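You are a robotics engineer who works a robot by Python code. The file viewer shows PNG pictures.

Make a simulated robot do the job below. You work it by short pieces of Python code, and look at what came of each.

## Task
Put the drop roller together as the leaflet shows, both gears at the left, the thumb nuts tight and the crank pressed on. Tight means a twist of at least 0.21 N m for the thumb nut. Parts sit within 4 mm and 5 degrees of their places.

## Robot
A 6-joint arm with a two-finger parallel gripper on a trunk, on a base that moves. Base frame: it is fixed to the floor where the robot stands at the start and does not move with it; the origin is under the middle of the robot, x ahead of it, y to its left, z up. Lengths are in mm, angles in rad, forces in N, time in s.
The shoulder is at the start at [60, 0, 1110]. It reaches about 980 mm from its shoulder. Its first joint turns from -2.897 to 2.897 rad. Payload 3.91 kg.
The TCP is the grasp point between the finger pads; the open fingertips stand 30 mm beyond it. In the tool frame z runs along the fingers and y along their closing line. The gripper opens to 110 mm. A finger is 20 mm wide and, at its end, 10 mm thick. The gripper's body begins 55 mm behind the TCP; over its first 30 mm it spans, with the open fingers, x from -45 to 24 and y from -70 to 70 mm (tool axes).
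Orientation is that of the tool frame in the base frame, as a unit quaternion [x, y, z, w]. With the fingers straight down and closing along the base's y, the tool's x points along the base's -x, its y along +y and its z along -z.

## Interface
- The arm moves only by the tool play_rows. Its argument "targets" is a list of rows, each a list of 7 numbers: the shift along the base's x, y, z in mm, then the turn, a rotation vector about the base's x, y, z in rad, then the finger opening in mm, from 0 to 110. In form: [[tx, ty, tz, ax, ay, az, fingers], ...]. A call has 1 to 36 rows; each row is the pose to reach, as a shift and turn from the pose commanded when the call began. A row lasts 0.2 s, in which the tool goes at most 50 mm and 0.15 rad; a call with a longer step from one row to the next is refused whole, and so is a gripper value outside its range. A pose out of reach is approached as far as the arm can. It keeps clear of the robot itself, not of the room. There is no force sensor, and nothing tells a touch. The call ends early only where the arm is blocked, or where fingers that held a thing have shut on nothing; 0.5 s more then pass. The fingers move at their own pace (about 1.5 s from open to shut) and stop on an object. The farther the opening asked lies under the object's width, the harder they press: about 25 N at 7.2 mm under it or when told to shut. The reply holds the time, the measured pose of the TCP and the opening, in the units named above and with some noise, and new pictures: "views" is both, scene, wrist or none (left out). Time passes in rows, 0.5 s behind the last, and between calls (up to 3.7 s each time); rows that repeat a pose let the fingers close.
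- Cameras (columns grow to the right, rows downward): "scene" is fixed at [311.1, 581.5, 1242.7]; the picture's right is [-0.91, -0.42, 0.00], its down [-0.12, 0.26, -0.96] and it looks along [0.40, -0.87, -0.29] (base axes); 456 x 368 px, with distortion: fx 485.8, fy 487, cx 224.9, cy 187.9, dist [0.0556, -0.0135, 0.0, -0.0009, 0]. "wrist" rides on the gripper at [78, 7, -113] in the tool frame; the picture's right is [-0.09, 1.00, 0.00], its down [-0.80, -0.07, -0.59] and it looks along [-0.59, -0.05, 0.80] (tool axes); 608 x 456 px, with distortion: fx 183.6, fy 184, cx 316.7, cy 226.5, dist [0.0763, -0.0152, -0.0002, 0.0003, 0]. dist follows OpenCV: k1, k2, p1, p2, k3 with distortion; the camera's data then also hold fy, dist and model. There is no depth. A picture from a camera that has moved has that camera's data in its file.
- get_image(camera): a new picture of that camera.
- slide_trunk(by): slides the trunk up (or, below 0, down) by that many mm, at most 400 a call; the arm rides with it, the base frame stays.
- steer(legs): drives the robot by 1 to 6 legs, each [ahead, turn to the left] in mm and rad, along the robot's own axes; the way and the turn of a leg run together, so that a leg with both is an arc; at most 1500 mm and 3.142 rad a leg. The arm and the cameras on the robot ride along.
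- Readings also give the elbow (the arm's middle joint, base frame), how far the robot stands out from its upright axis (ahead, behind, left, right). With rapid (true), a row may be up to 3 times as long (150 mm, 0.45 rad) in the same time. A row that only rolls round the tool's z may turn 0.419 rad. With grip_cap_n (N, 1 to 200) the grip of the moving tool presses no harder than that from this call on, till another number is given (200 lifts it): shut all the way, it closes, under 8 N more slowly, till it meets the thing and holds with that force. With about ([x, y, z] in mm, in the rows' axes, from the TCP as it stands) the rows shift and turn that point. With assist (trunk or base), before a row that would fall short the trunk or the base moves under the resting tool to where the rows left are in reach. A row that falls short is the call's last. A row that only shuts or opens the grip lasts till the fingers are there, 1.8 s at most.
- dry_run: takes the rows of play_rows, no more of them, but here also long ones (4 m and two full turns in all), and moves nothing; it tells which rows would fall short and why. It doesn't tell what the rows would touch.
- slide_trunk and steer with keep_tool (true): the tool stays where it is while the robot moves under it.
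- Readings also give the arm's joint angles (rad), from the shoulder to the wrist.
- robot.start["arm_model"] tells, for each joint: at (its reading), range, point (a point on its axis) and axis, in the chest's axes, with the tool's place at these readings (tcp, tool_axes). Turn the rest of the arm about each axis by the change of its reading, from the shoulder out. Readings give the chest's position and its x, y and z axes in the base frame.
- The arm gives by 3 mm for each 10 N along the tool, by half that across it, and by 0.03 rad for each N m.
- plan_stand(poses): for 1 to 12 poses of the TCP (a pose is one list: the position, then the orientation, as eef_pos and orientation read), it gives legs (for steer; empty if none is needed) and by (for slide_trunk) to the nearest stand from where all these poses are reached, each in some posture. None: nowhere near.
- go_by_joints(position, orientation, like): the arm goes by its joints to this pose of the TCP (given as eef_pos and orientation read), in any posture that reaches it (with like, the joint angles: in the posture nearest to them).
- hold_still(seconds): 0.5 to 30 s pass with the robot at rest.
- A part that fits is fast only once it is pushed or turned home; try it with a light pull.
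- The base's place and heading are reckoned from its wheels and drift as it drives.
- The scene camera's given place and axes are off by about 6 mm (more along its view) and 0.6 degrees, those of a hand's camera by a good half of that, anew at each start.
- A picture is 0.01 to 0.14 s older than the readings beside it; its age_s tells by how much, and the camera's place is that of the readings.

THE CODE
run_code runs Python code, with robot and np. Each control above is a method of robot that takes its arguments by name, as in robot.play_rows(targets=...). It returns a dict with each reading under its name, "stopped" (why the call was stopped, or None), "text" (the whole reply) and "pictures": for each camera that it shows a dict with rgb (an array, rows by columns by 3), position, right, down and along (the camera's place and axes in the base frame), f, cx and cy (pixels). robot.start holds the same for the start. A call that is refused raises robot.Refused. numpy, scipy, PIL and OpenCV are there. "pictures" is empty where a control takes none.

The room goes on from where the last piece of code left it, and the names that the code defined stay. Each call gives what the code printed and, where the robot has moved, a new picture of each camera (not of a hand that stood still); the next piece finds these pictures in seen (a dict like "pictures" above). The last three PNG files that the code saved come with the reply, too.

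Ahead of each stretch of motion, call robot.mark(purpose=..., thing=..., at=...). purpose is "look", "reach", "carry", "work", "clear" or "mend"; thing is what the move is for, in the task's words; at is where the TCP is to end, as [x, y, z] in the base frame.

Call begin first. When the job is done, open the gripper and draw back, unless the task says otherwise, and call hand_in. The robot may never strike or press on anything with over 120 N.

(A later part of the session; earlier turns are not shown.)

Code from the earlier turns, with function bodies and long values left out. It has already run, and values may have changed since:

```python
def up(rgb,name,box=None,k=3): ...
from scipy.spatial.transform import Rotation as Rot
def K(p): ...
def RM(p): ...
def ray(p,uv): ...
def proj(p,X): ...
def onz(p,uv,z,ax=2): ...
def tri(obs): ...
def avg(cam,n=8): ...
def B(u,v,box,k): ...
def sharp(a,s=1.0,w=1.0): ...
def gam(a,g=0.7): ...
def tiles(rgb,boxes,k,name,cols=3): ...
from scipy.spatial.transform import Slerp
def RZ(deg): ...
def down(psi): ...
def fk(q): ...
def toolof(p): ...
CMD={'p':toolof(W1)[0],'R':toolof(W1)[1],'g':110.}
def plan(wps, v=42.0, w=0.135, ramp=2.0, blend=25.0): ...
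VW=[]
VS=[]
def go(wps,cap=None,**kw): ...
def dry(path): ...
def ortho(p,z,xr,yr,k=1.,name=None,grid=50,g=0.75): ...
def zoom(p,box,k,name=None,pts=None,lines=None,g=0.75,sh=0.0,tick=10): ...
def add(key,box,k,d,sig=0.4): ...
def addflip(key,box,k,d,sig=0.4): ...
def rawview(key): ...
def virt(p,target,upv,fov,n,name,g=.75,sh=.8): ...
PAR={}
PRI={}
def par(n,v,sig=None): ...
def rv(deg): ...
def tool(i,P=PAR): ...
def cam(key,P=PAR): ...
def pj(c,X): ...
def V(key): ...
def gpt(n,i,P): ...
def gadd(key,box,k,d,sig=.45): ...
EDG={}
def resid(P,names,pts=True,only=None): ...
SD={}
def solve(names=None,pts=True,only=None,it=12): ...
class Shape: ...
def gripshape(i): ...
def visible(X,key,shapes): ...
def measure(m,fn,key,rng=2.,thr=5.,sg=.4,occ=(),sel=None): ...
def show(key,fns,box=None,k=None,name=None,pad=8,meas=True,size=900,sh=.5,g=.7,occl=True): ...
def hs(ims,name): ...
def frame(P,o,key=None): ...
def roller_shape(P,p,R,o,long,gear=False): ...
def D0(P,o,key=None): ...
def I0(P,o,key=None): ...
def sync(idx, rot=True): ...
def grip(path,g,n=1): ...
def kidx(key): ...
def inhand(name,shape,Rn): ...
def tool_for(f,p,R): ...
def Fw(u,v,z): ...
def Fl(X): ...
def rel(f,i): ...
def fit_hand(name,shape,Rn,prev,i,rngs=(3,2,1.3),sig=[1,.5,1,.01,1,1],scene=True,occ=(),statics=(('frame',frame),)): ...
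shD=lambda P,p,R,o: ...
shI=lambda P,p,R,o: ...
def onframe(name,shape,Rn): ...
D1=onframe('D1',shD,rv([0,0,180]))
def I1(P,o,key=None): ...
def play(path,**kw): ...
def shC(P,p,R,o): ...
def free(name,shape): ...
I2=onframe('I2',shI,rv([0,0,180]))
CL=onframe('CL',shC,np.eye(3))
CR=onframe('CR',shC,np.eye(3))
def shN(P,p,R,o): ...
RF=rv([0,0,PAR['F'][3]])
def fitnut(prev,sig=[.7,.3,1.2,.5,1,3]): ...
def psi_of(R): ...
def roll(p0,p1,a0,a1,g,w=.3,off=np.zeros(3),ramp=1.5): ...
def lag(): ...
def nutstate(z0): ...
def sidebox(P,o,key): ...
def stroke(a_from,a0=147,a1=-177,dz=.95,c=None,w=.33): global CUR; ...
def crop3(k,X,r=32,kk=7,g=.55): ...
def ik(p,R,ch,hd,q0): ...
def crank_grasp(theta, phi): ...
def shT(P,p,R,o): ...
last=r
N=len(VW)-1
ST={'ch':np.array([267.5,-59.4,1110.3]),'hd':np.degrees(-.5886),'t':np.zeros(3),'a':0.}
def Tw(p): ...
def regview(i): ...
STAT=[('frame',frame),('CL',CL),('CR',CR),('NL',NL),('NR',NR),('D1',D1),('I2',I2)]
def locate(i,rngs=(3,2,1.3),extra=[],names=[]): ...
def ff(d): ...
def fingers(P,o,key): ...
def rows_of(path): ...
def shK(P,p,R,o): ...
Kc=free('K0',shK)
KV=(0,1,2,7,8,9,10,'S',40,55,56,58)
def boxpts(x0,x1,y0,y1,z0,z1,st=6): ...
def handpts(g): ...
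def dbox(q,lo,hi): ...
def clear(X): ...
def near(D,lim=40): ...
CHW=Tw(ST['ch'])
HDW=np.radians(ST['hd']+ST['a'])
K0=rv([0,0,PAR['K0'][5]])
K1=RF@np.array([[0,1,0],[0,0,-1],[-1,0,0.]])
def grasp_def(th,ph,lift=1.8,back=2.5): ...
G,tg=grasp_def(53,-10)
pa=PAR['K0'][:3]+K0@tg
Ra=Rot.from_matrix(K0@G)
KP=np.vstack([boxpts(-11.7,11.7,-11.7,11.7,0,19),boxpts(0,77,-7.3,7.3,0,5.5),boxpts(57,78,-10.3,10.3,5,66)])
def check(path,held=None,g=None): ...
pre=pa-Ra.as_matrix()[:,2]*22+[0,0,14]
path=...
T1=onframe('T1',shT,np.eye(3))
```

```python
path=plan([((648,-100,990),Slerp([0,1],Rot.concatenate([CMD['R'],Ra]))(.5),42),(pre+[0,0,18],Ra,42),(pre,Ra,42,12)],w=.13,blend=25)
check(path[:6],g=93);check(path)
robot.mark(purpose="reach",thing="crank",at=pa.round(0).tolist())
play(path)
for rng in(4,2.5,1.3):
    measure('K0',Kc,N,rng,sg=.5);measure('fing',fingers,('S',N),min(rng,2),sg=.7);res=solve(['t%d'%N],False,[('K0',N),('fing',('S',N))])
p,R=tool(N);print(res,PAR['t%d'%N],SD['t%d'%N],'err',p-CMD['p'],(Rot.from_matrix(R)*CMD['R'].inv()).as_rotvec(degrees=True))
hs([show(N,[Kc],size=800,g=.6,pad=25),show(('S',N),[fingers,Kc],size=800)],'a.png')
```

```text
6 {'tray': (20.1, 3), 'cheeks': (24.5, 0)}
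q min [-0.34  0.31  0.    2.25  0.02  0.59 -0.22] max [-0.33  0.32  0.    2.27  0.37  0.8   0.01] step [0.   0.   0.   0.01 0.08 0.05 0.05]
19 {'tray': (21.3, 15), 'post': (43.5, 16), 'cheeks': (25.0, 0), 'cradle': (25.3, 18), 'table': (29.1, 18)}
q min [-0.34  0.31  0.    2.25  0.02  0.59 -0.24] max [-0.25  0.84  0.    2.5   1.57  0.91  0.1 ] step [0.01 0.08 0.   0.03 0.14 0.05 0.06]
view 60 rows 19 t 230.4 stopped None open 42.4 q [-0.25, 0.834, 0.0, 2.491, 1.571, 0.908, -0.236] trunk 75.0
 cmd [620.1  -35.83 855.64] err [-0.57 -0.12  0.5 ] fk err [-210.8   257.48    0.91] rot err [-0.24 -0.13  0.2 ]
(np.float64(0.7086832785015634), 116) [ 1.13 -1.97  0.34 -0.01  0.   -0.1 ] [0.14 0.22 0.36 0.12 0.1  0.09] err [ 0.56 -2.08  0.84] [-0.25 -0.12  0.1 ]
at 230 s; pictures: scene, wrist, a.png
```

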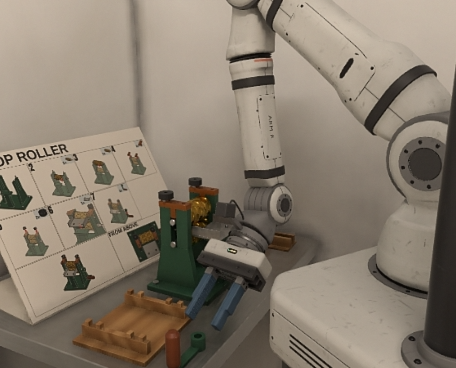

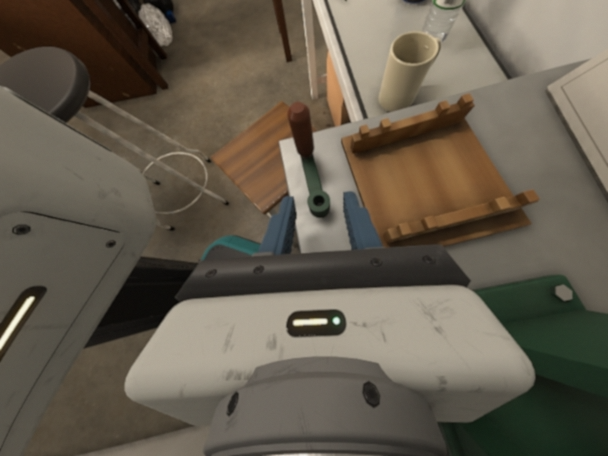

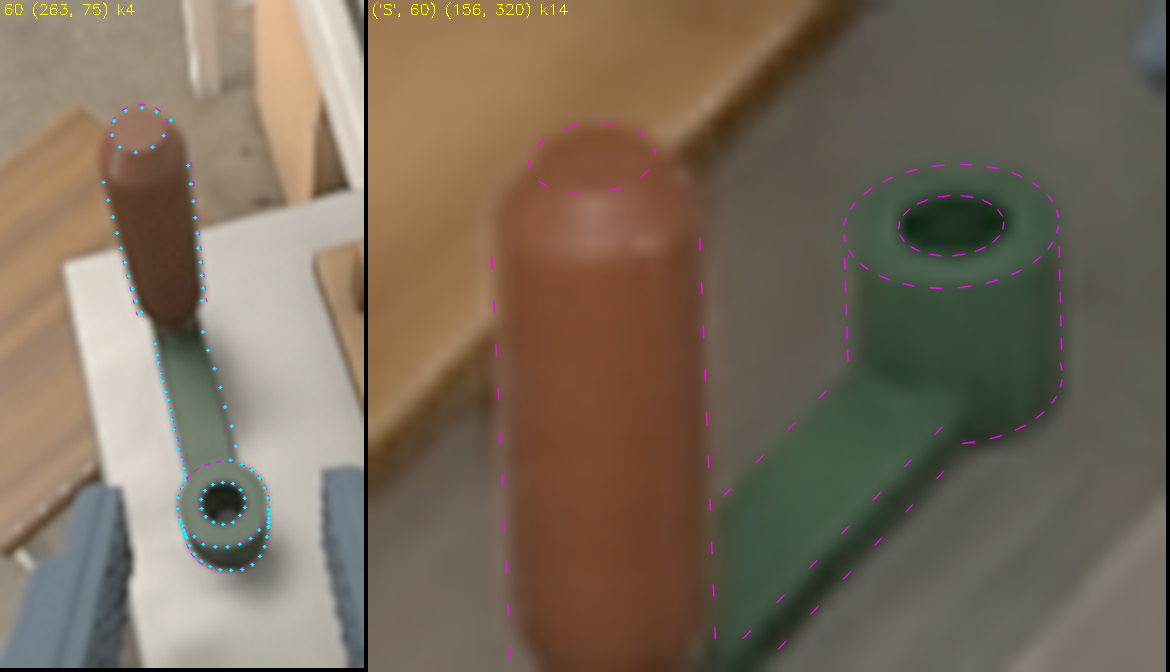

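```python
err=tool(N)[0]-CMD['p'];err[2]*=.5
play(grip(plan([(pa-err,Ra,42,9)]),0,2))
RnK=G.T;h0=[*(-G.T@tg),0,0,0];print(h0)
Kh=fit_hand('Kh%d'%N,shK,RnK,h0,N,statics=[('frame',frame)],sig=[1.5,.5,1.5,2,2,2],rngs=(4,2.5,1.5,1.2))
hs([show(N,[Kh],size=800,g=.6,pad=25),show(('S',N),[Kh],size=700,pad=20)],'a.png')
```

```text
view 61 rows 8 t 232.9 stopped None open 23.1 q [-0.316, 0.929, 0.0, 2.461, 1.684, 0.927, -0.312] trunk 75.0
 cmd [623.26 -16.57 827.98] err [ 0.03 -0.81 -0.01] fk err [-221.9   256.     -0.06] rot err [-0.18 -0.    0.09]
[np.float64(-12.94208147596525), np.float64(-2.6396073967256427e-16), np.float64(29.08667826655546), 0, 0, 0]
Kh61 (np.float64(0.6006760524587388), 164) [-12.65  -0.16  28.83   0.56  -0.51   0.06] sd [0.14 0.11 0.32 0.21 0.25 0.14] t [ 0.36 -0.49  1.09  0.05  0.01 -0.01]
 in frame [-131.74  196.57 -162.93] [90.98  0.46 -0.58]
at 233 s; pictures: scene, wrist, a.png
```

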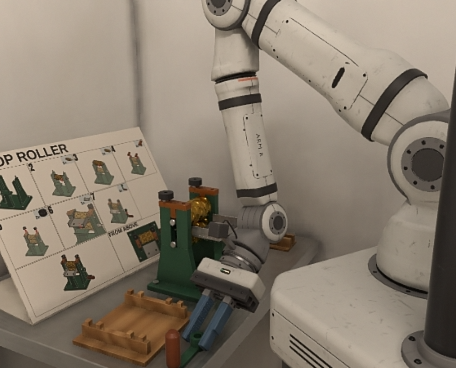

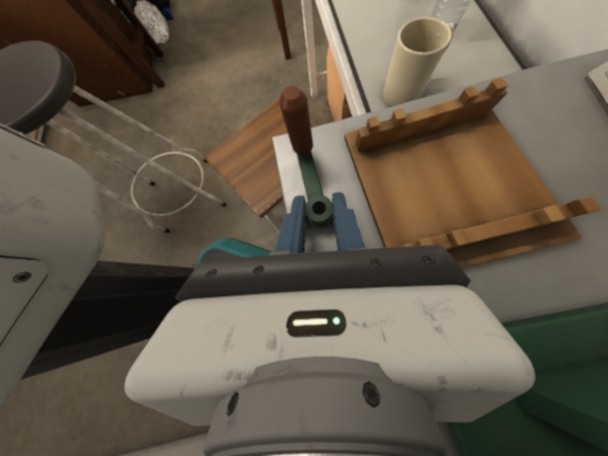

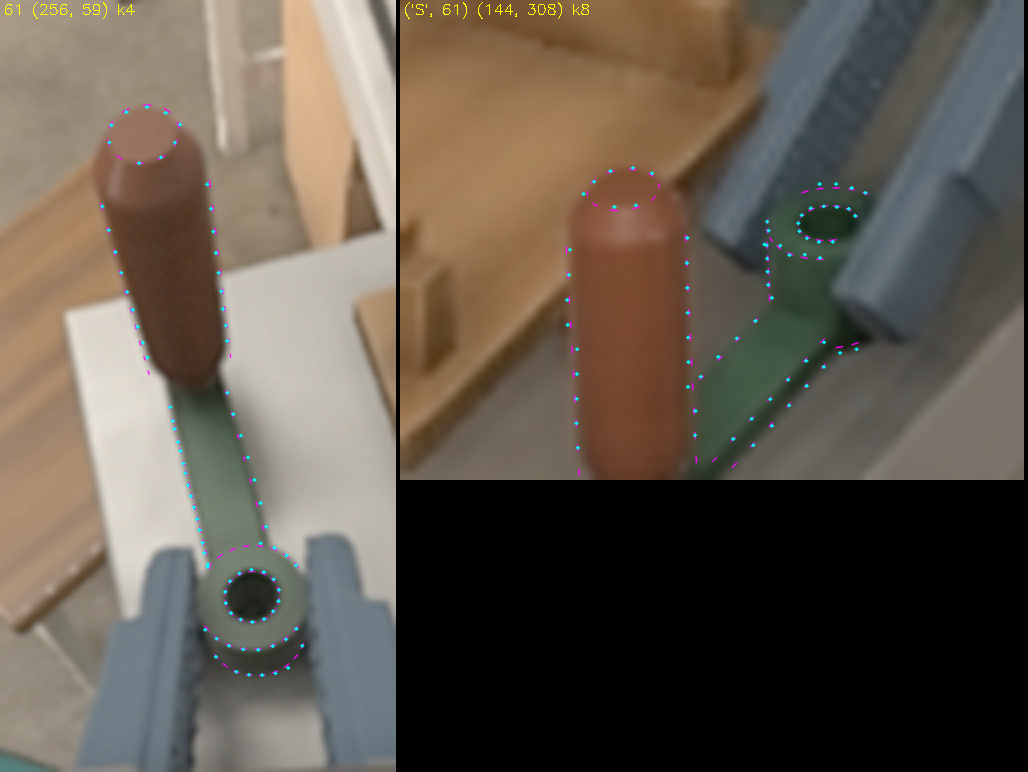

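```python
pb,Rb=tool_for(Kh,Fw(-.12,-63.7,-69),K1)
robot.mark(purpose="carry",thing="crank",at=pb.round(0).tolist())
go([(CMD['p']+[0,0,25],CMD['R'],0,8)])
Kh=fit_hand('Kh%d'%N,shK,RnK,PAR[Kh.name],N,statics=[('frame',frame)],sig=[1.5,.5,1.5,2,4,2],rngs=(4,2.5,1.5,1.2))
hs([show(N,[Kh],size=800,g=.6,pad=25),show(('S',N),[Kh],size=700,pad=20)],'a.png')
def between(Ra,Rb,s,sign):
    za,zb=Ra.as_matrix()[:,2],Rb.as_matrix()[:,2];ax=np.cross(za,zb);sw=ax/np.linalg.norm(ax)*np.arccos(za@zb)
    r=((Rot.from_rotvec(sw)*Ra).inv()*Rb).as_rotvec()[2]
    if np.sign(r)!=sign: r+=sign*2*np.pi
    return Rot.from_rotvec(sw*min(1,s*1.6))*Ra*Rot.from_rotvec([0,0,r*s])
pb,Rb=tool_for(Kh,Fw(-.12,-90,-69),K1);h=PAR[Kh.name];HELD=KP@(rv(h[3:])@RnK).T+h[:3];print(pb)
Rc=CMD['R']
wps=[((622,-35,910),between(Rc,Rb,.08,-1),0,25),((606,-130,965),between(Rc,Rb,.36,-1),0,30),((606,-255,960),between(Rc,Rb,.64,-1),0,30),((670,-312,935),between(Rc,Rb,.88,-1),0,30),(pb+[-12,-2,3],Rb,0,20),(pb,Rb,0,8)]
path=plan(wps,w=.135,blend=25,ramp=2);check(path,HELD,24);dry(path)
```

```text
view 62 rows 6 t 234.6 stopped None open 23.1 q [-0.309, 0.852, 0.0, 2.494, 1.644, 0.929, -0.26] trunk 75.0
 cmd [623.26 -16.57 852.98] err [-1.19 -1.32 -0.23] fk err [-222.12  254.8    -0.11] rot err [ 0.21 -0.22  0.13]
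Kh62 (np.float64(0.6684013208377245), 184) [-12.86  -0.13  29.76   0.58   0.08  -0.02] sd [0.13 0.11 0.29 0.2  0.23 0.13] t [ 0.34 -0.68  1.52 -0.04 -0.12  0.03]
 in frame [-132.66  196.58 -138.33] [91.13 -0.01  0.33]
[ 746.35 -323.57  911.22]
29 {'tray': (23.0, 18), 'cheeks': (27.8, 24), 'foot': (29.5, 24), 'base': (6.4, 28), 'shaft': (7.4, 28), 'cradle': (35.0, 0), 'wall': (23.7, 26), 'table': (17.0, 28)}
q min [-0.31  0.45  0.    1.64  0.43  0.88 -2.42] max [ 0.13  0.85  0.    2.52  1.63  1.22 -0.26] step [0.04 0.08 0.   0.06 0.11 0.02 0.13]
every row is in reach
at 235 s; pictures: scene, wrist, a.png
```

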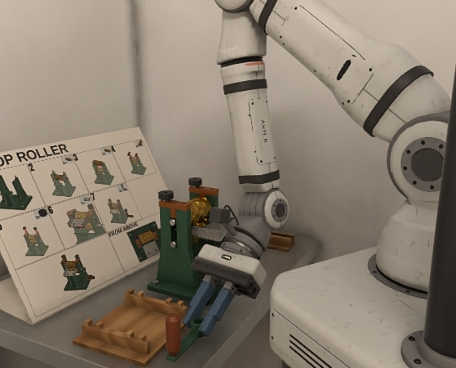

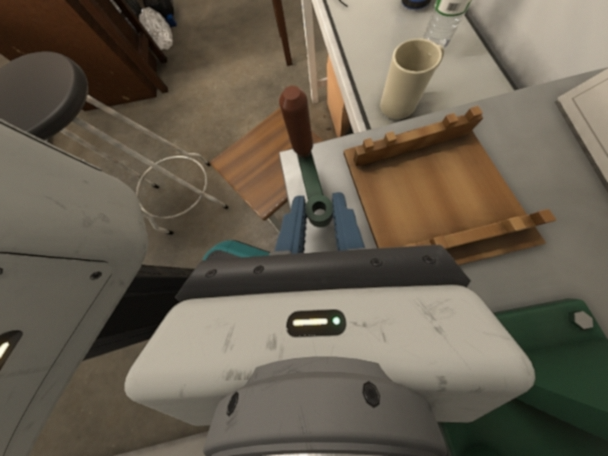

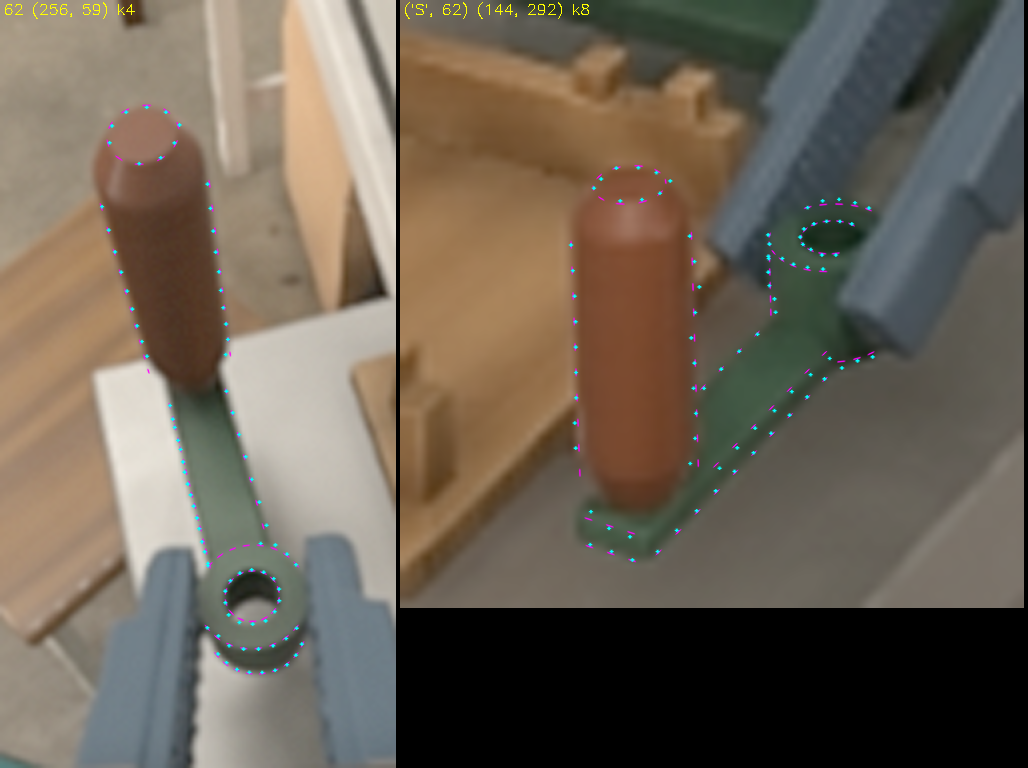

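```python
play(path)
Kh=fit_hand('Kh%d'%N,shK,RnK,PAR[Kh.name],N,statics=STAT,sig=[.7,.3,.7,1,1.5,1],rngs=(4,2.5,1.5,1.2),scene=False)
def krel(f,i):
    s=f(PAR,cam(i)[0],i)[2];o=Fl(s.p);A=RF.T@s.R;print(' hub face',o,'outer',o+19.1*A[:,2],'axis tilt deg (u,z)',np.degrees([A[0,2],A[2,2]]),'arm swing',np.degrees(A[0,0]));return o,A
krel(Kh,N)
hs([show(N,[Kh]+[s[1] for s in STAT],box=(235,70,435,265),k=5,g=.55),show(('S',N),[Kh,fingers]+[s[1] for s in STAT],box=(160,150,280,290),k=6,meas=False)],'a.png')
```

```text
view 63 rows 29 t 240.7 stopped None open 23.1 q [0.052, 0.855, 0.0, 1.635, 0.447, 1.223, -2.403] trunk 75.0
 cmd [ 746.35 -323.57  911.22] err [ 1.48 -1.06  0.69] fk err [-68.18 380.3    1.03] rot err [-0.15  0.13  0.11]
Kh63 (np.float64(0.7489368208828067), 112) [-12.71  -0.03  28.93  -0.3   -1.41  -0.32] sd [0.19 0.18 0.5  0.36 0.52 0.22] t [-0.85 -0.08 -0.2  -0.   -0.01  0.05]
 in frame [  0.46 -91.77 -68.  ] [-90.65   0.66  91.45]
 hub face [  0.46 -91.77 -68.  ] outer [   0.68 -110.86  -68.48] axis tilt deg (u,z) [ 0.66 -1.45] arm swing -0.6462093173814607
at 241 s; pictures: scene, wrist, a.png
```

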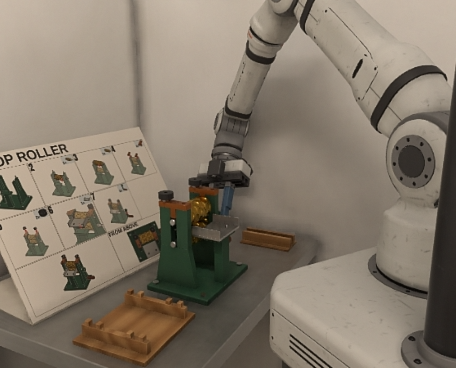

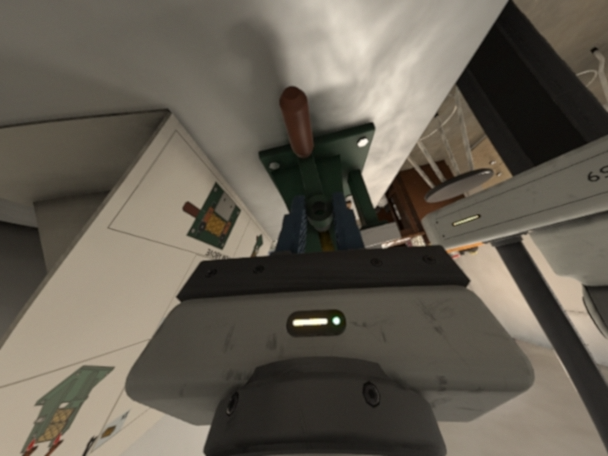

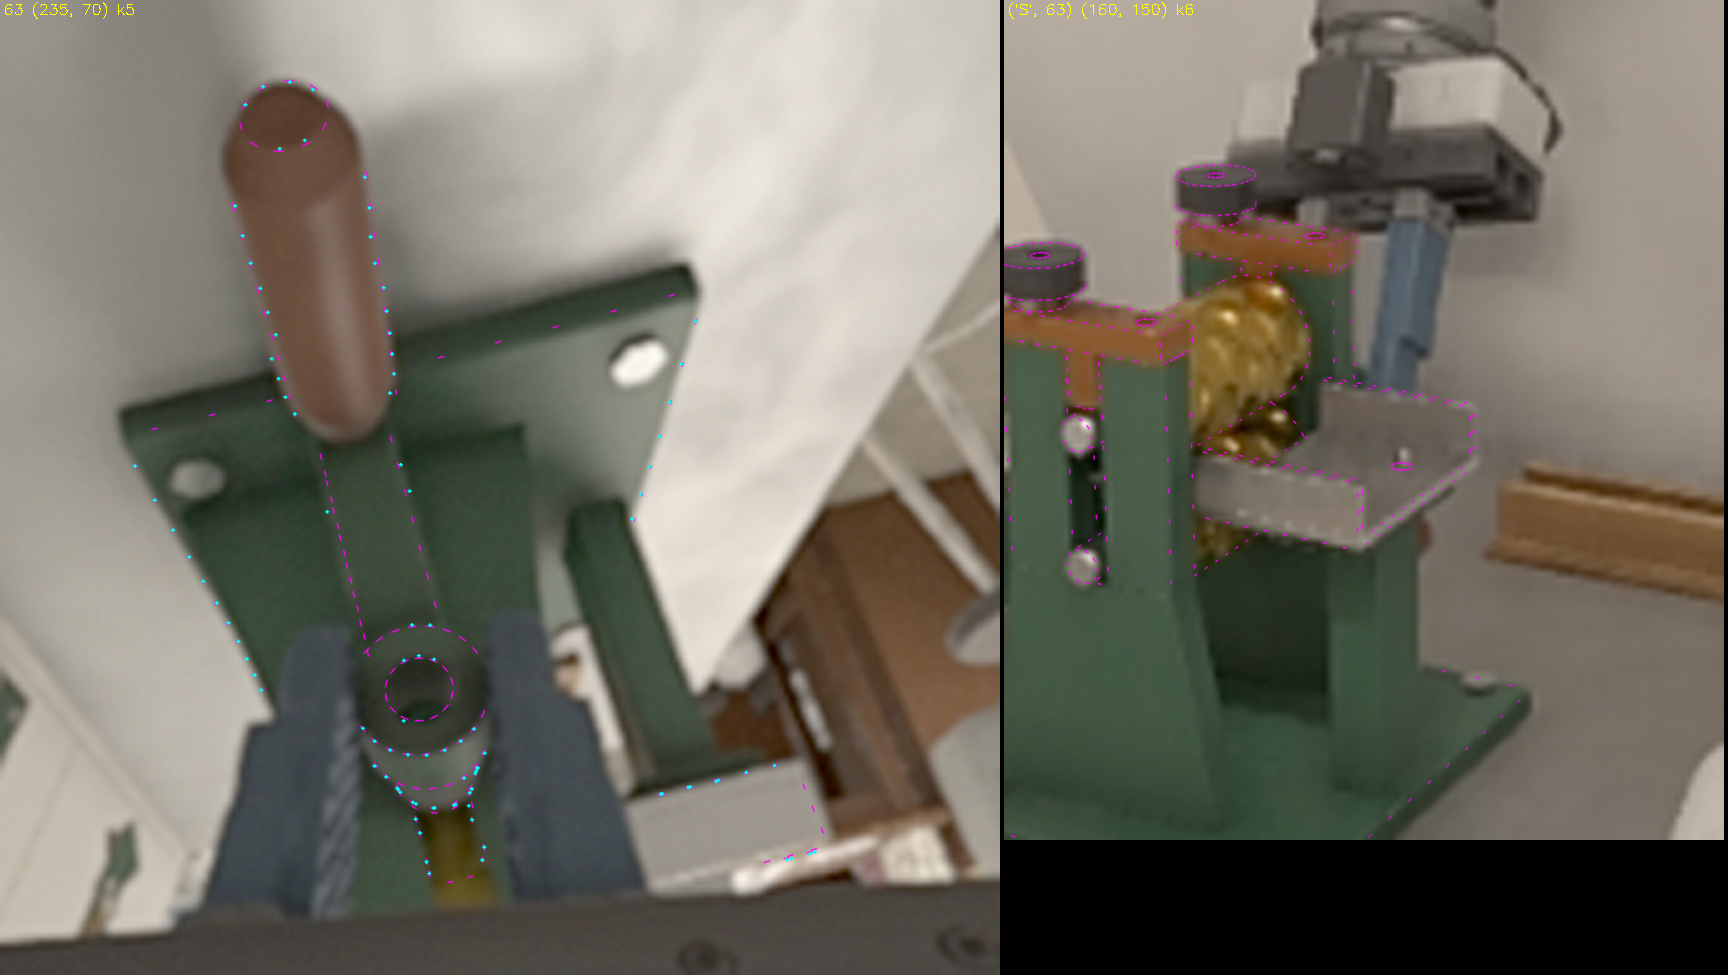

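```python
def deep(i,n=32,g=.65):
    ps=[robot.get_image(camera='wrist')['pictures']['wrist']['rgb'].astype(float) for _ in range(n)]
    VW[i]['rgb']=np.clip(255*(np.mean(ps,0)/255)**g+.5,0,255).astype(np.uint8)
deep(N)
par('Bo',[-72.3,37.2,72.3,-150.3,5.2,-164],[1,1,1,1,.5,1])
def bolts(P,o,key=None):
    s=Shape(P['F'][:3],rv([0,0,P['F'][3]]),o);a,b,v,z,r,zt=P['Bo'];u0,u1,bv,bz=P['Fb']
    for u in(a,b):
        for k in(-1,1): s.circ((u,k*v,z),2,r,12)
    s.rect(u0,u1,-bv,bv,zt,10,12,.06);s.box(u0,u1,-bv,bv,zt,bz)
    return s.out()
occ0=[frame,D1,I2,CL,CR]
for rng in(2,1.2):
    for k in(0,3,4,5,6,11,12,13,16,18,21,23,26,28,33,42,'S'): measure('Bo',bolts,k,rng,sg=.5,thr=10,occ=occ0 if k not in(0,'S') else [frame],sel=(lambda q,uv:q[:,2]>-155) if k!='S' else (lambda q,uv:(q[:,2]>-155)|(q[:,0]<0)))
    print(solve(['Bo'],False,['Bo']),PAR['Bo'])
par('Gb',[23,55,-55.5,9.3,.7,9,30,45,14,-58,-92],[1,1,1,.5,.4,1,.4,1,1,2,2])
def hand(P,o,key):
    p,R=tool(kidx(key),P);s=Shape(p,R,o);bx,by,bz,fw,fo,ft,fz,sx,sy,s0,s1=P['Gb'];g=VW[kidx(key)]['g']/2+fo
    for k in(-1,1):
        s.box(-fw,fw,k*g,k*(g+ft),0,fz);s.rect(-fw,fw,k*g,k*(g+ft),fz,4,2,.3);s.box(-11,11,k*g,k*(g+16),-55,3)
        for x in(-fw,fw):
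            for y in(g,g+ft): s.seg((x,k*y,6),(x,k*y,fz),5)
        for x in(-bx,bx): s.seg((x,k*by,bz),(x,k*by,bz-16),4)
        s.seg((-sx,k*sy,s0),(-sx,k*sy,s1),6)
    s.rect(-bx,bx,-by,by,bz,8,18,.05);s.box(-bx,bx,-by,by,-100,bz);s.box(-sx,-bx,-sy,sy,s1,s0)
    for z in(s0,s1): s.seg((-sx,-sy,z),(-sx,sy,z),5,.2)
    return s.out()
_gs=gripshape
def meas_hand(i,rng=1.5,occ=()):
    global gripshape
    gripshape=lambda i:Shape([0,0,0],np.eye(3),np.zeros(3))
    try: return measure('hand',hand,('S',i),rng,sg=.5,thr=10,occ=occ)
    finally: gripshape=_gs
EDG.pop(('fing',('S',60)),None)
for rng in(2,1.2):
    for i in(0,1,3,6,11,13,16,21,26,29,30,34,36,42,49,51,52): meas_hand(i,rng,[frame])
    print(solve(['Gb'],False,['hand']),PAR['Gb'])
STAT.append(('Bo',bolts));SF=[s[1] for s in STAT]
def fit_crank(prev,sig=[.4,.2,.4,.5,.7,.5],rngs=(2.5,1.5,1.2)):
    nm='Kh%d'%N;par(nm,prev,sig);f=inhand(nm,shK,RnK);PRI['t%d'%N][1][:3]=1.3
    for rng in rngs:
        measure(nm,f,N,rng,sg=.5,thr=3.5);meas_hand(N,min(rng,2),SF)
        for m,g in STAT: measure(m,g,N,rng,sg=.5,thr=4,occ=[f]+[x for x in SF if x is not g])
        res=solve([nm,'t%d'%N],False,[nm,('hand',('S',N))]+[(m,N) for m,g in STAT if m!='T1'])
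    print(nm,res,PAR[nm],'t',PAR['t%d'%N],SD['t%d'%N][:3],'err',tool(N)[0]-CMD['p']);krel(f,N);return f
for i in(61,62,63):
    par('tmp',[-12.75,-.1,29.1,.3,-.3,0],[.01,.01,.01,2,2,2]);f=inhand('tmp',shK,RnK)
    for rng in(1.5,1.2): measure('tmp',f,i,rng,sel=lambda q,uv:q[:,2]>25);solve(['tmp'],False,[('tmp',i)])
    print(i,PAR['tmp']);EDG.pop(('tmp',i))
Kh=fit_crank([-12.75,-.1,29.1,.3,-.3,0])
show(N,[Kh]+SF,box=(245,110,405,260),k=7,g=.9,name='a.png');zoom(VW[N],(285,180,360,255),12,'b.png',g=.7,sh=1)
```

```text
(np.float64(0.6664204164637458), 405) [ -69.58   35.76   72.42 -148.23    5.54 -163.73]
(np.float64(0.4074379358299559), 470) [ -69.44   35.7    72.43 -148.02    5.72 -163.58]
(np.float64(0.705911789392562), 1237) [ 22.43  54.63 -54.66   9.68   0.57   9.72  29.88  44.08  15.61 -57.61 -94.13]
(np.float64(0.6076127228115747), 1206) [ 22.46  54.58 -54.59   9.69   0.61   9.68  29.88  44.04  15.56 -57.73 -94.73]
61 [-12.75  -0.1   29.1    0.5   -0.82  -0.1 ]
62 [-12.75  -0.1   29.1    0.6   -0.96  -0.06]
63 [-12.75  -0.1   29.1   -2.05  -1.54  -0.85]
Kh63 (np.float64(0.7985781637534438), 222) [-12.71  -0.32  28.86   1.03  -1.57   0.05] t [-0.96 -0.93 -0.29  0.13  0.05 -0.06] [0.15 0.28 0.16] err [ 0.53 -1.98  0.4 ]
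 hub face [  0.73 -92.62 -68.02] outer [   0.54 -111.71  -68.53] axis tilt deg (u,z) [-0.56 -1.54] arm swing 0.14251673003646104
at 241 s; pictures: a.png, b.png
```

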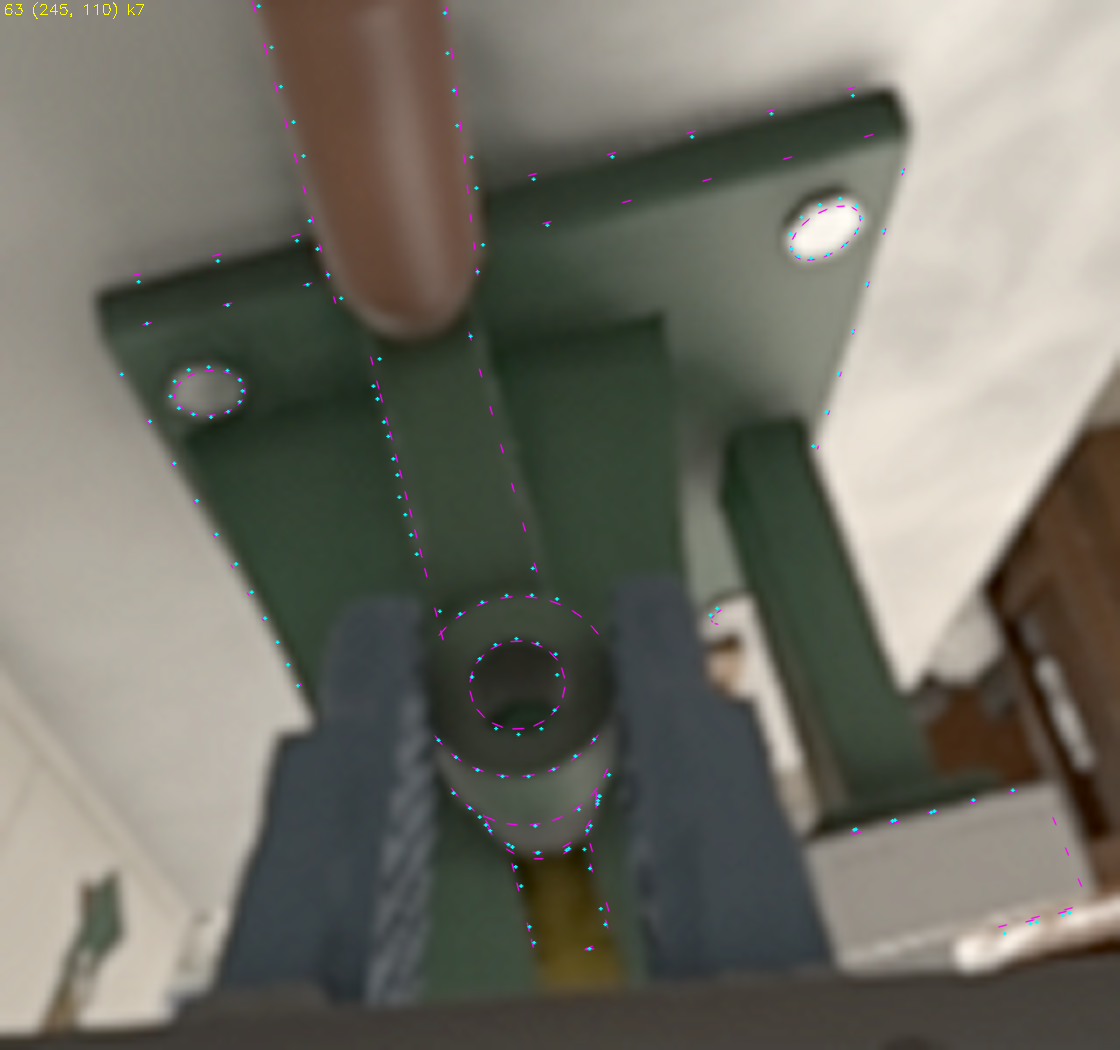

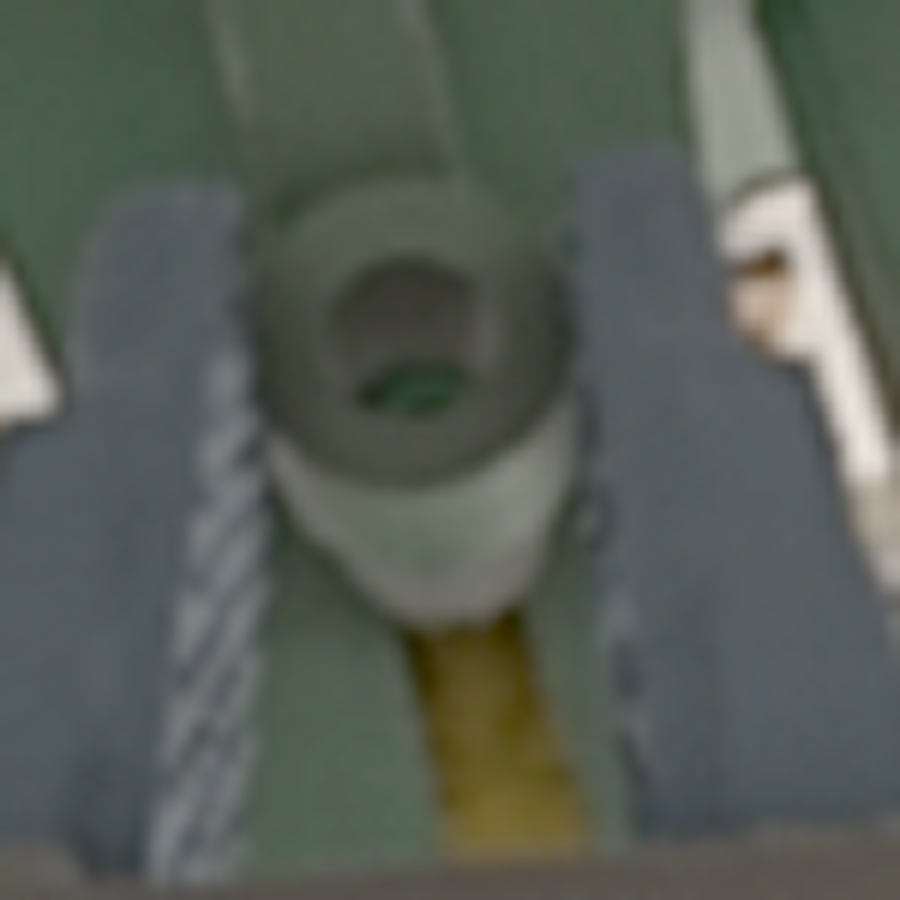

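```python
def hubmove(d,rot=(0,0,0)):
    h=PAR[Kh.name][:3];c=CMD['p']+CMD['R'].as_matrix()@h;Rn=Rot.from_rotvec(RF@np.array(rot,float),degrees=True)*CMD['R']
    return c+RF@np.array(d,float)-Rn.as_matrix()@h,Rn
p,Rn=hubmove([-.7,7.6,-.9],(-.8,0,0))
go([(p,Rn,0,3)]);deep(N)
Kh=fit_crank([-12.75,-.15,29.0,.5,-.9,0])
hs([show(N,[Kh]+SF,box=(245,110,405,260),k=5,g=.9),zoom(VW[N],(285,180,360,255),10,g=.7,sh=1)],'a.png')
```

```text
view 64 rows 5 t 242.2 stopped None open 23.1 q [0.042, 0.843, 0.0, 1.663, 0.452, 1.199, -2.405] trunk 75.0
 cmd [ 746.02 -315.73  910.7 ] err [ 0.04 -1.14 -0.16] fk err [-73.88 377.69   0.43] rot err [ 0.24 -0.02  0.15]
Kh64 (np.float64(0.777177764192409), 212) [-12.7   -0.37  28.75   1.43  -1.75   0.06] t [-0.55 -1.33 -0.43  0.17  0.04 -0.04] [0.15 0.28 0.16] err [-0.51 -2.47 -0.59]
 hub face [ -0.91 -85.52 -69.64] outer [  -1.17 -104.61  -70.07] axis tilt deg (u,z) [-0.77 -1.32] arm swing 0.596556285103545
at 242 s; pictures: scene, wrist, a.png
```

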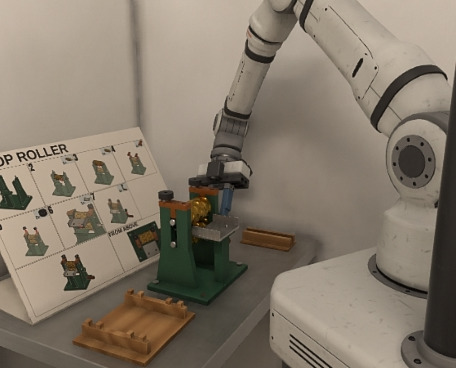

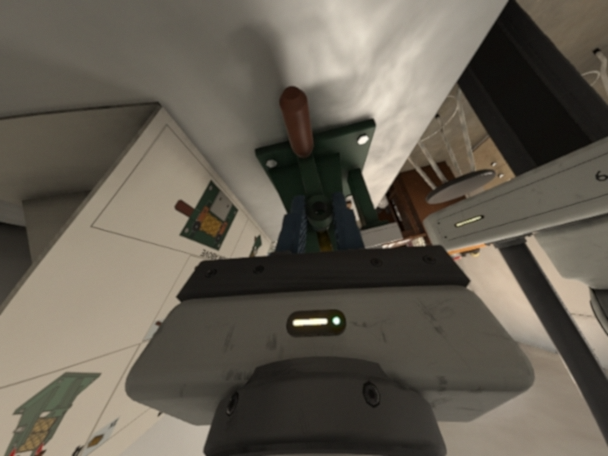

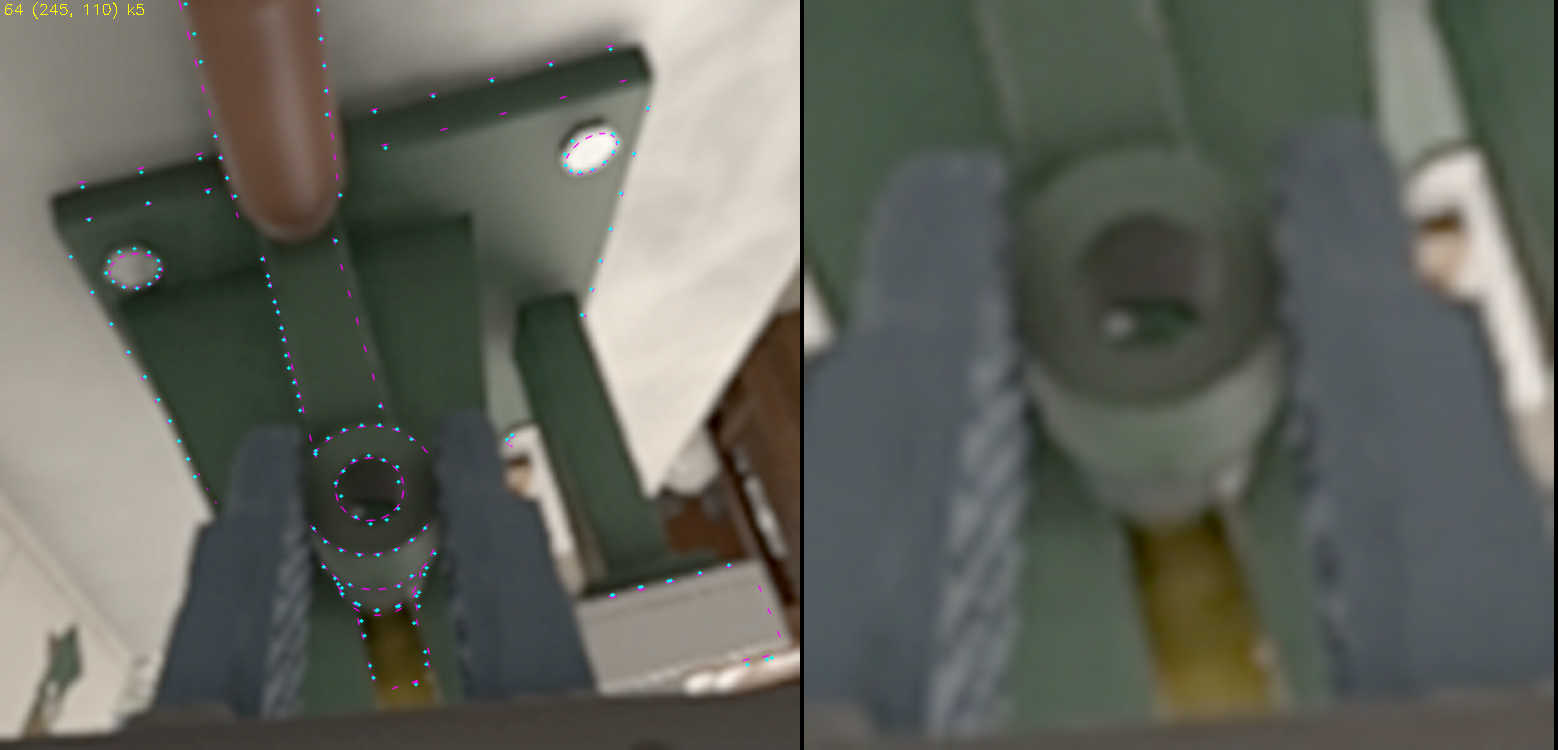

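```python
p1,Rn=hubmove([.55,1.5,.4],(-.3,0,0));p2,_=hubmove([.55,8,.4],(-.3,0,0))
go([(p1,Rn,0,2),(p2,Rn,0,2)],blend=.5);deep(N)
Kh=fit_crank([-12.75,-.15,29.0,.5,-.9,0],sig=[1,.2,1,.5,2,.5])
hs([show(N,[Kh]+SF,box=(245,110,405,260),k=5,g=.9),zoom(VW[N],(285,180,360,255),10,g=.7,sh=1)],'a.png')
```

```text
view 65 rows 7 t 243.6 stopped None open 23.1 q [0.026, 0.834, 0.0, 1.679, 0.454, 1.182, -2.391] trunk 75.0
 cmd [ 746.94 -307.69  911.24] err [ 1.19 -1.12 -0.13] fk err [-78.13 377.19  -0.12] rot err [-0.09  0.17  0.1 ]
Kh65 (np.float64(0.7856381466810024), 196) [-12.48  -0.38  28.15   1.45  -2.27   0.09] t [-1.05 -1.48 -0.03  0.1   0.06 -0.04] [0.16 0.27 0.17] err [ 0.14 -2.6  -0.16]
 hub face [  0.34 -78.25 -68.65] outer [  0.03 -97.34 -69.01] axis tilt deg (u,z) [-0.94 -1.1 ] arm swing 0.4121281071235975
at 244 s; pictures: scene, wrist, a.png
```

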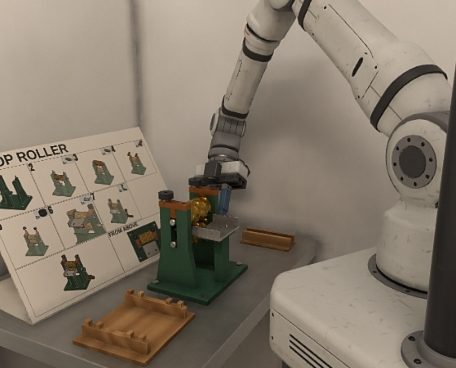

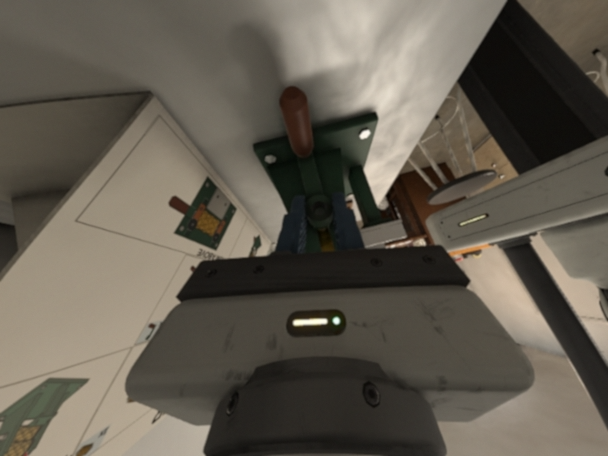

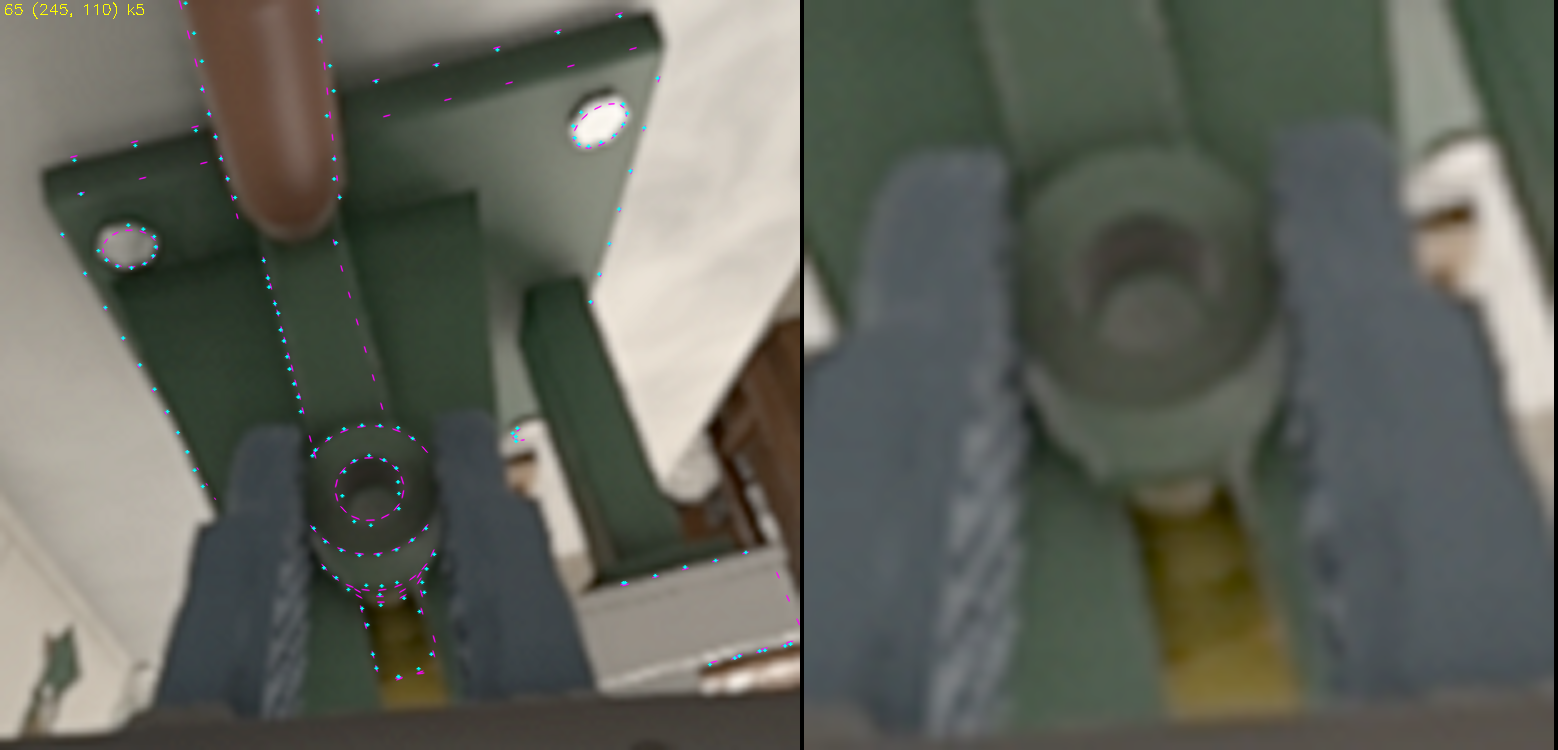

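```python
def comp(F):
    # commanded overtravel (frame axes) that gives a force F along the shaft
    z=RF.T@CMD['R'].as_matrix()[:,2];f=np.array([0,F,0.]);return .15*f+.15*z*(z@f)
print(comp(20))
p1,Rn=hubmove([-.3,14.3,-.2]);p2,_=hubmove(np.array([-.3,14.3,-.2])+comp(20));HOME=p1.copy()
robot.mark(purpose="work",thing="crank",at=p1.round(0).tolist())
go([(p1,Rn,0,3),(p2,Rn,0,2)],blend=.5);deep(N)
Kh=fit_crank([-12.75,-.15,29.0,.5,-.9,0],sig=[1.5,.2,1.5,.5,2,.5])
hs([show(N,[Kh]+SF,box=(245,110,405,260),k=5,g=.9),zoom(VW[N],(285,180,360,255),10,g=.7,sh=1)],'a.png')
```

```text
[-0.26  4.04 -1.4 ]
view 66 rows 9 t 245.6 stopped None open 22.6 q [0.003, 0.819, 0.0, 1.712, 0.468, 1.155, -2.384] trunk 75.0
 cmd [ 747.24 -289.34  909.64] err [ 1.34 -5.81  0.62] fk err [-86.3  371.28   1.16] rot err [-0.42  0.2  -0.02]
Kh66 (np.float64(0.8283832501769047), 194) [-12.4   -0.34  27.41   1.6   -3.65  -0.48] t [-1.34 -1.52  0.73  0.09 -0.08 -0.05] [0.15 0.24 0.16] err [ 0.01 -7.33  1.35]
 hub face [  0.03 -65.23 -68.35] outer [ -0.29 -84.31 -69.09] axis tilt deg (u,z) [-0.94 -2.2 ] arm swing 1.0040646610792165
at 246 s; pictures: scene, wrist, a.png
```

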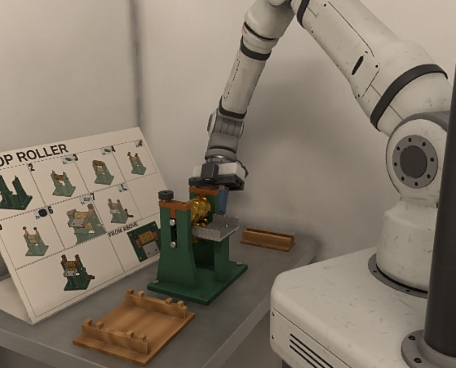

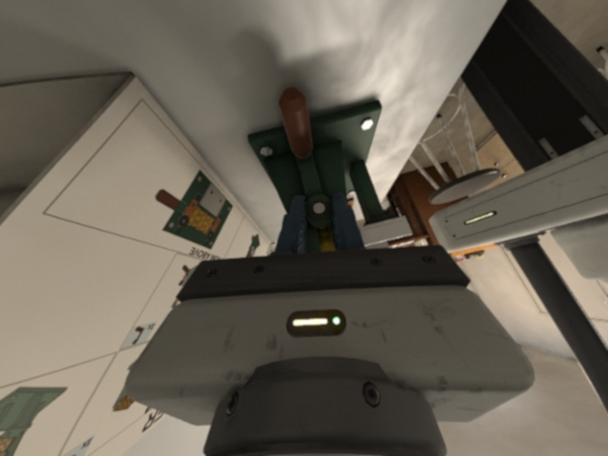

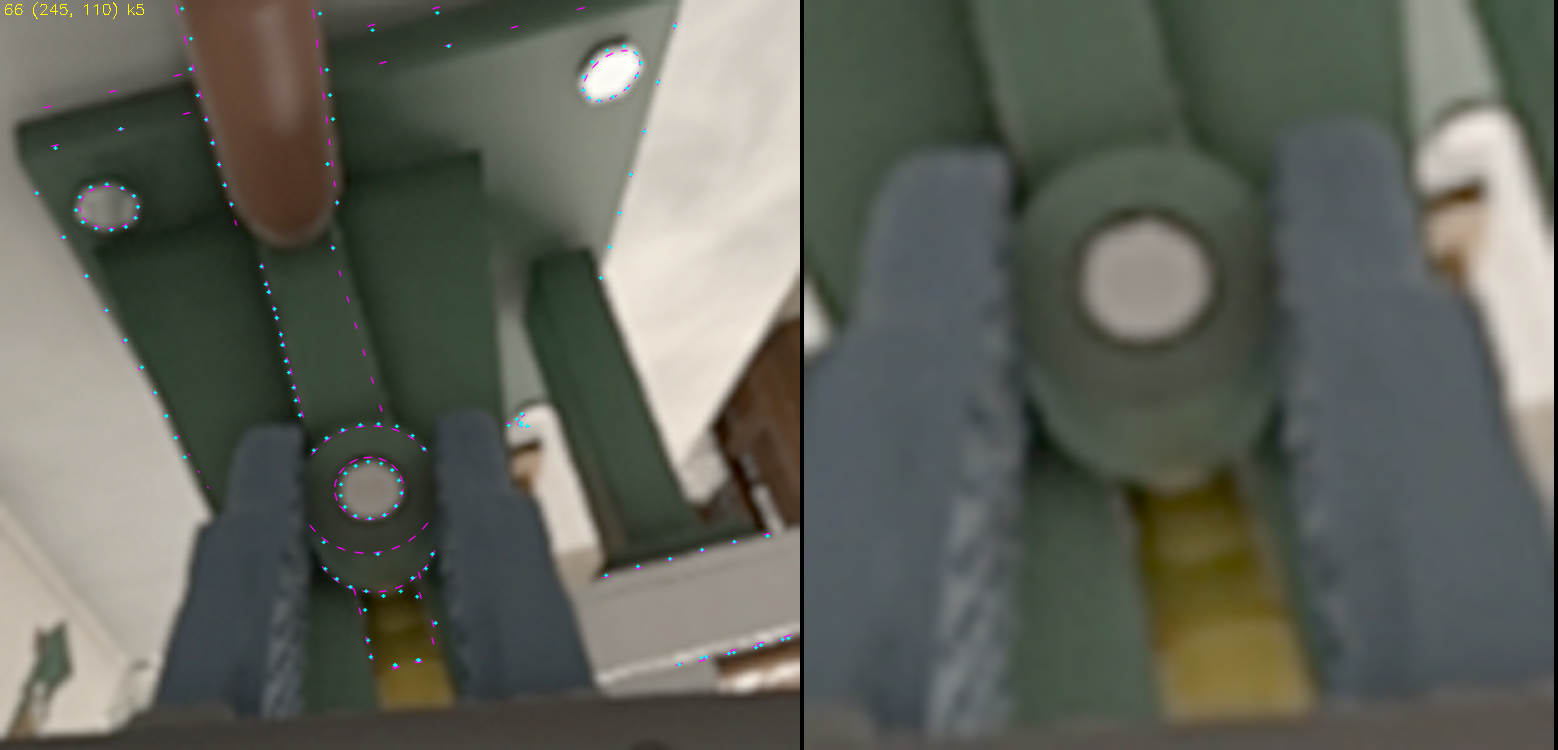

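```python
NEU=HOME+RF@np.array([0,-.7,0])
go([(NEU,CMD['R'],0,2.5),(NEU-RF@comp(9)+RF@np.array([0,-1.2,0]),CMD['R'],0,1.5)],blend=.3);deep(N)
Kh=fit_crank([-12.75,-.15,29.0,.5,-.9,0],sig=[1.5,.2,1.5,.5,2,.5])
hs([zoom(VW[i],(295,185,345,240),14,g=.7,sh=1) for i in(N-1,N)],'a.png')
hs([zoom(VS[i],(160,210,190,255),16) for i in(N-2,N-1,N)],'b.png')
```

```text
view 67 rows 7 t 247.1 stopped None open 22.6 q [0.007, 0.82, 0.0, 1.709, 0.468, 1.159, -2.386] trunk 75.0
 cmd [ 747.26 -297.11  911.67] err [ 1.18  1.18 -1.25] fk err [-85.52 377.3   -0.44] rot err [-0.32  0.18 -0.07]
Kh67 (np.float64(0.8005963410560971), 192) [-12.43  -0.37  27.29   1.6   -3.73  -0.49] t [-1.17 -0.95  0.56  0.04 -0.02 -0.03] [0.15 0.24 0.16] err [ 0.02  0.23 -0.69]
 hub face [  0.12 -65.46 -68.22] outer [ -0.21 -84.54 -69.  ] axis tilt deg (u,z) [-0.98 -2.33] arm swing 0.9772713557400471
at 247 s; pictures: scene, wrist, a.png, b.png
```

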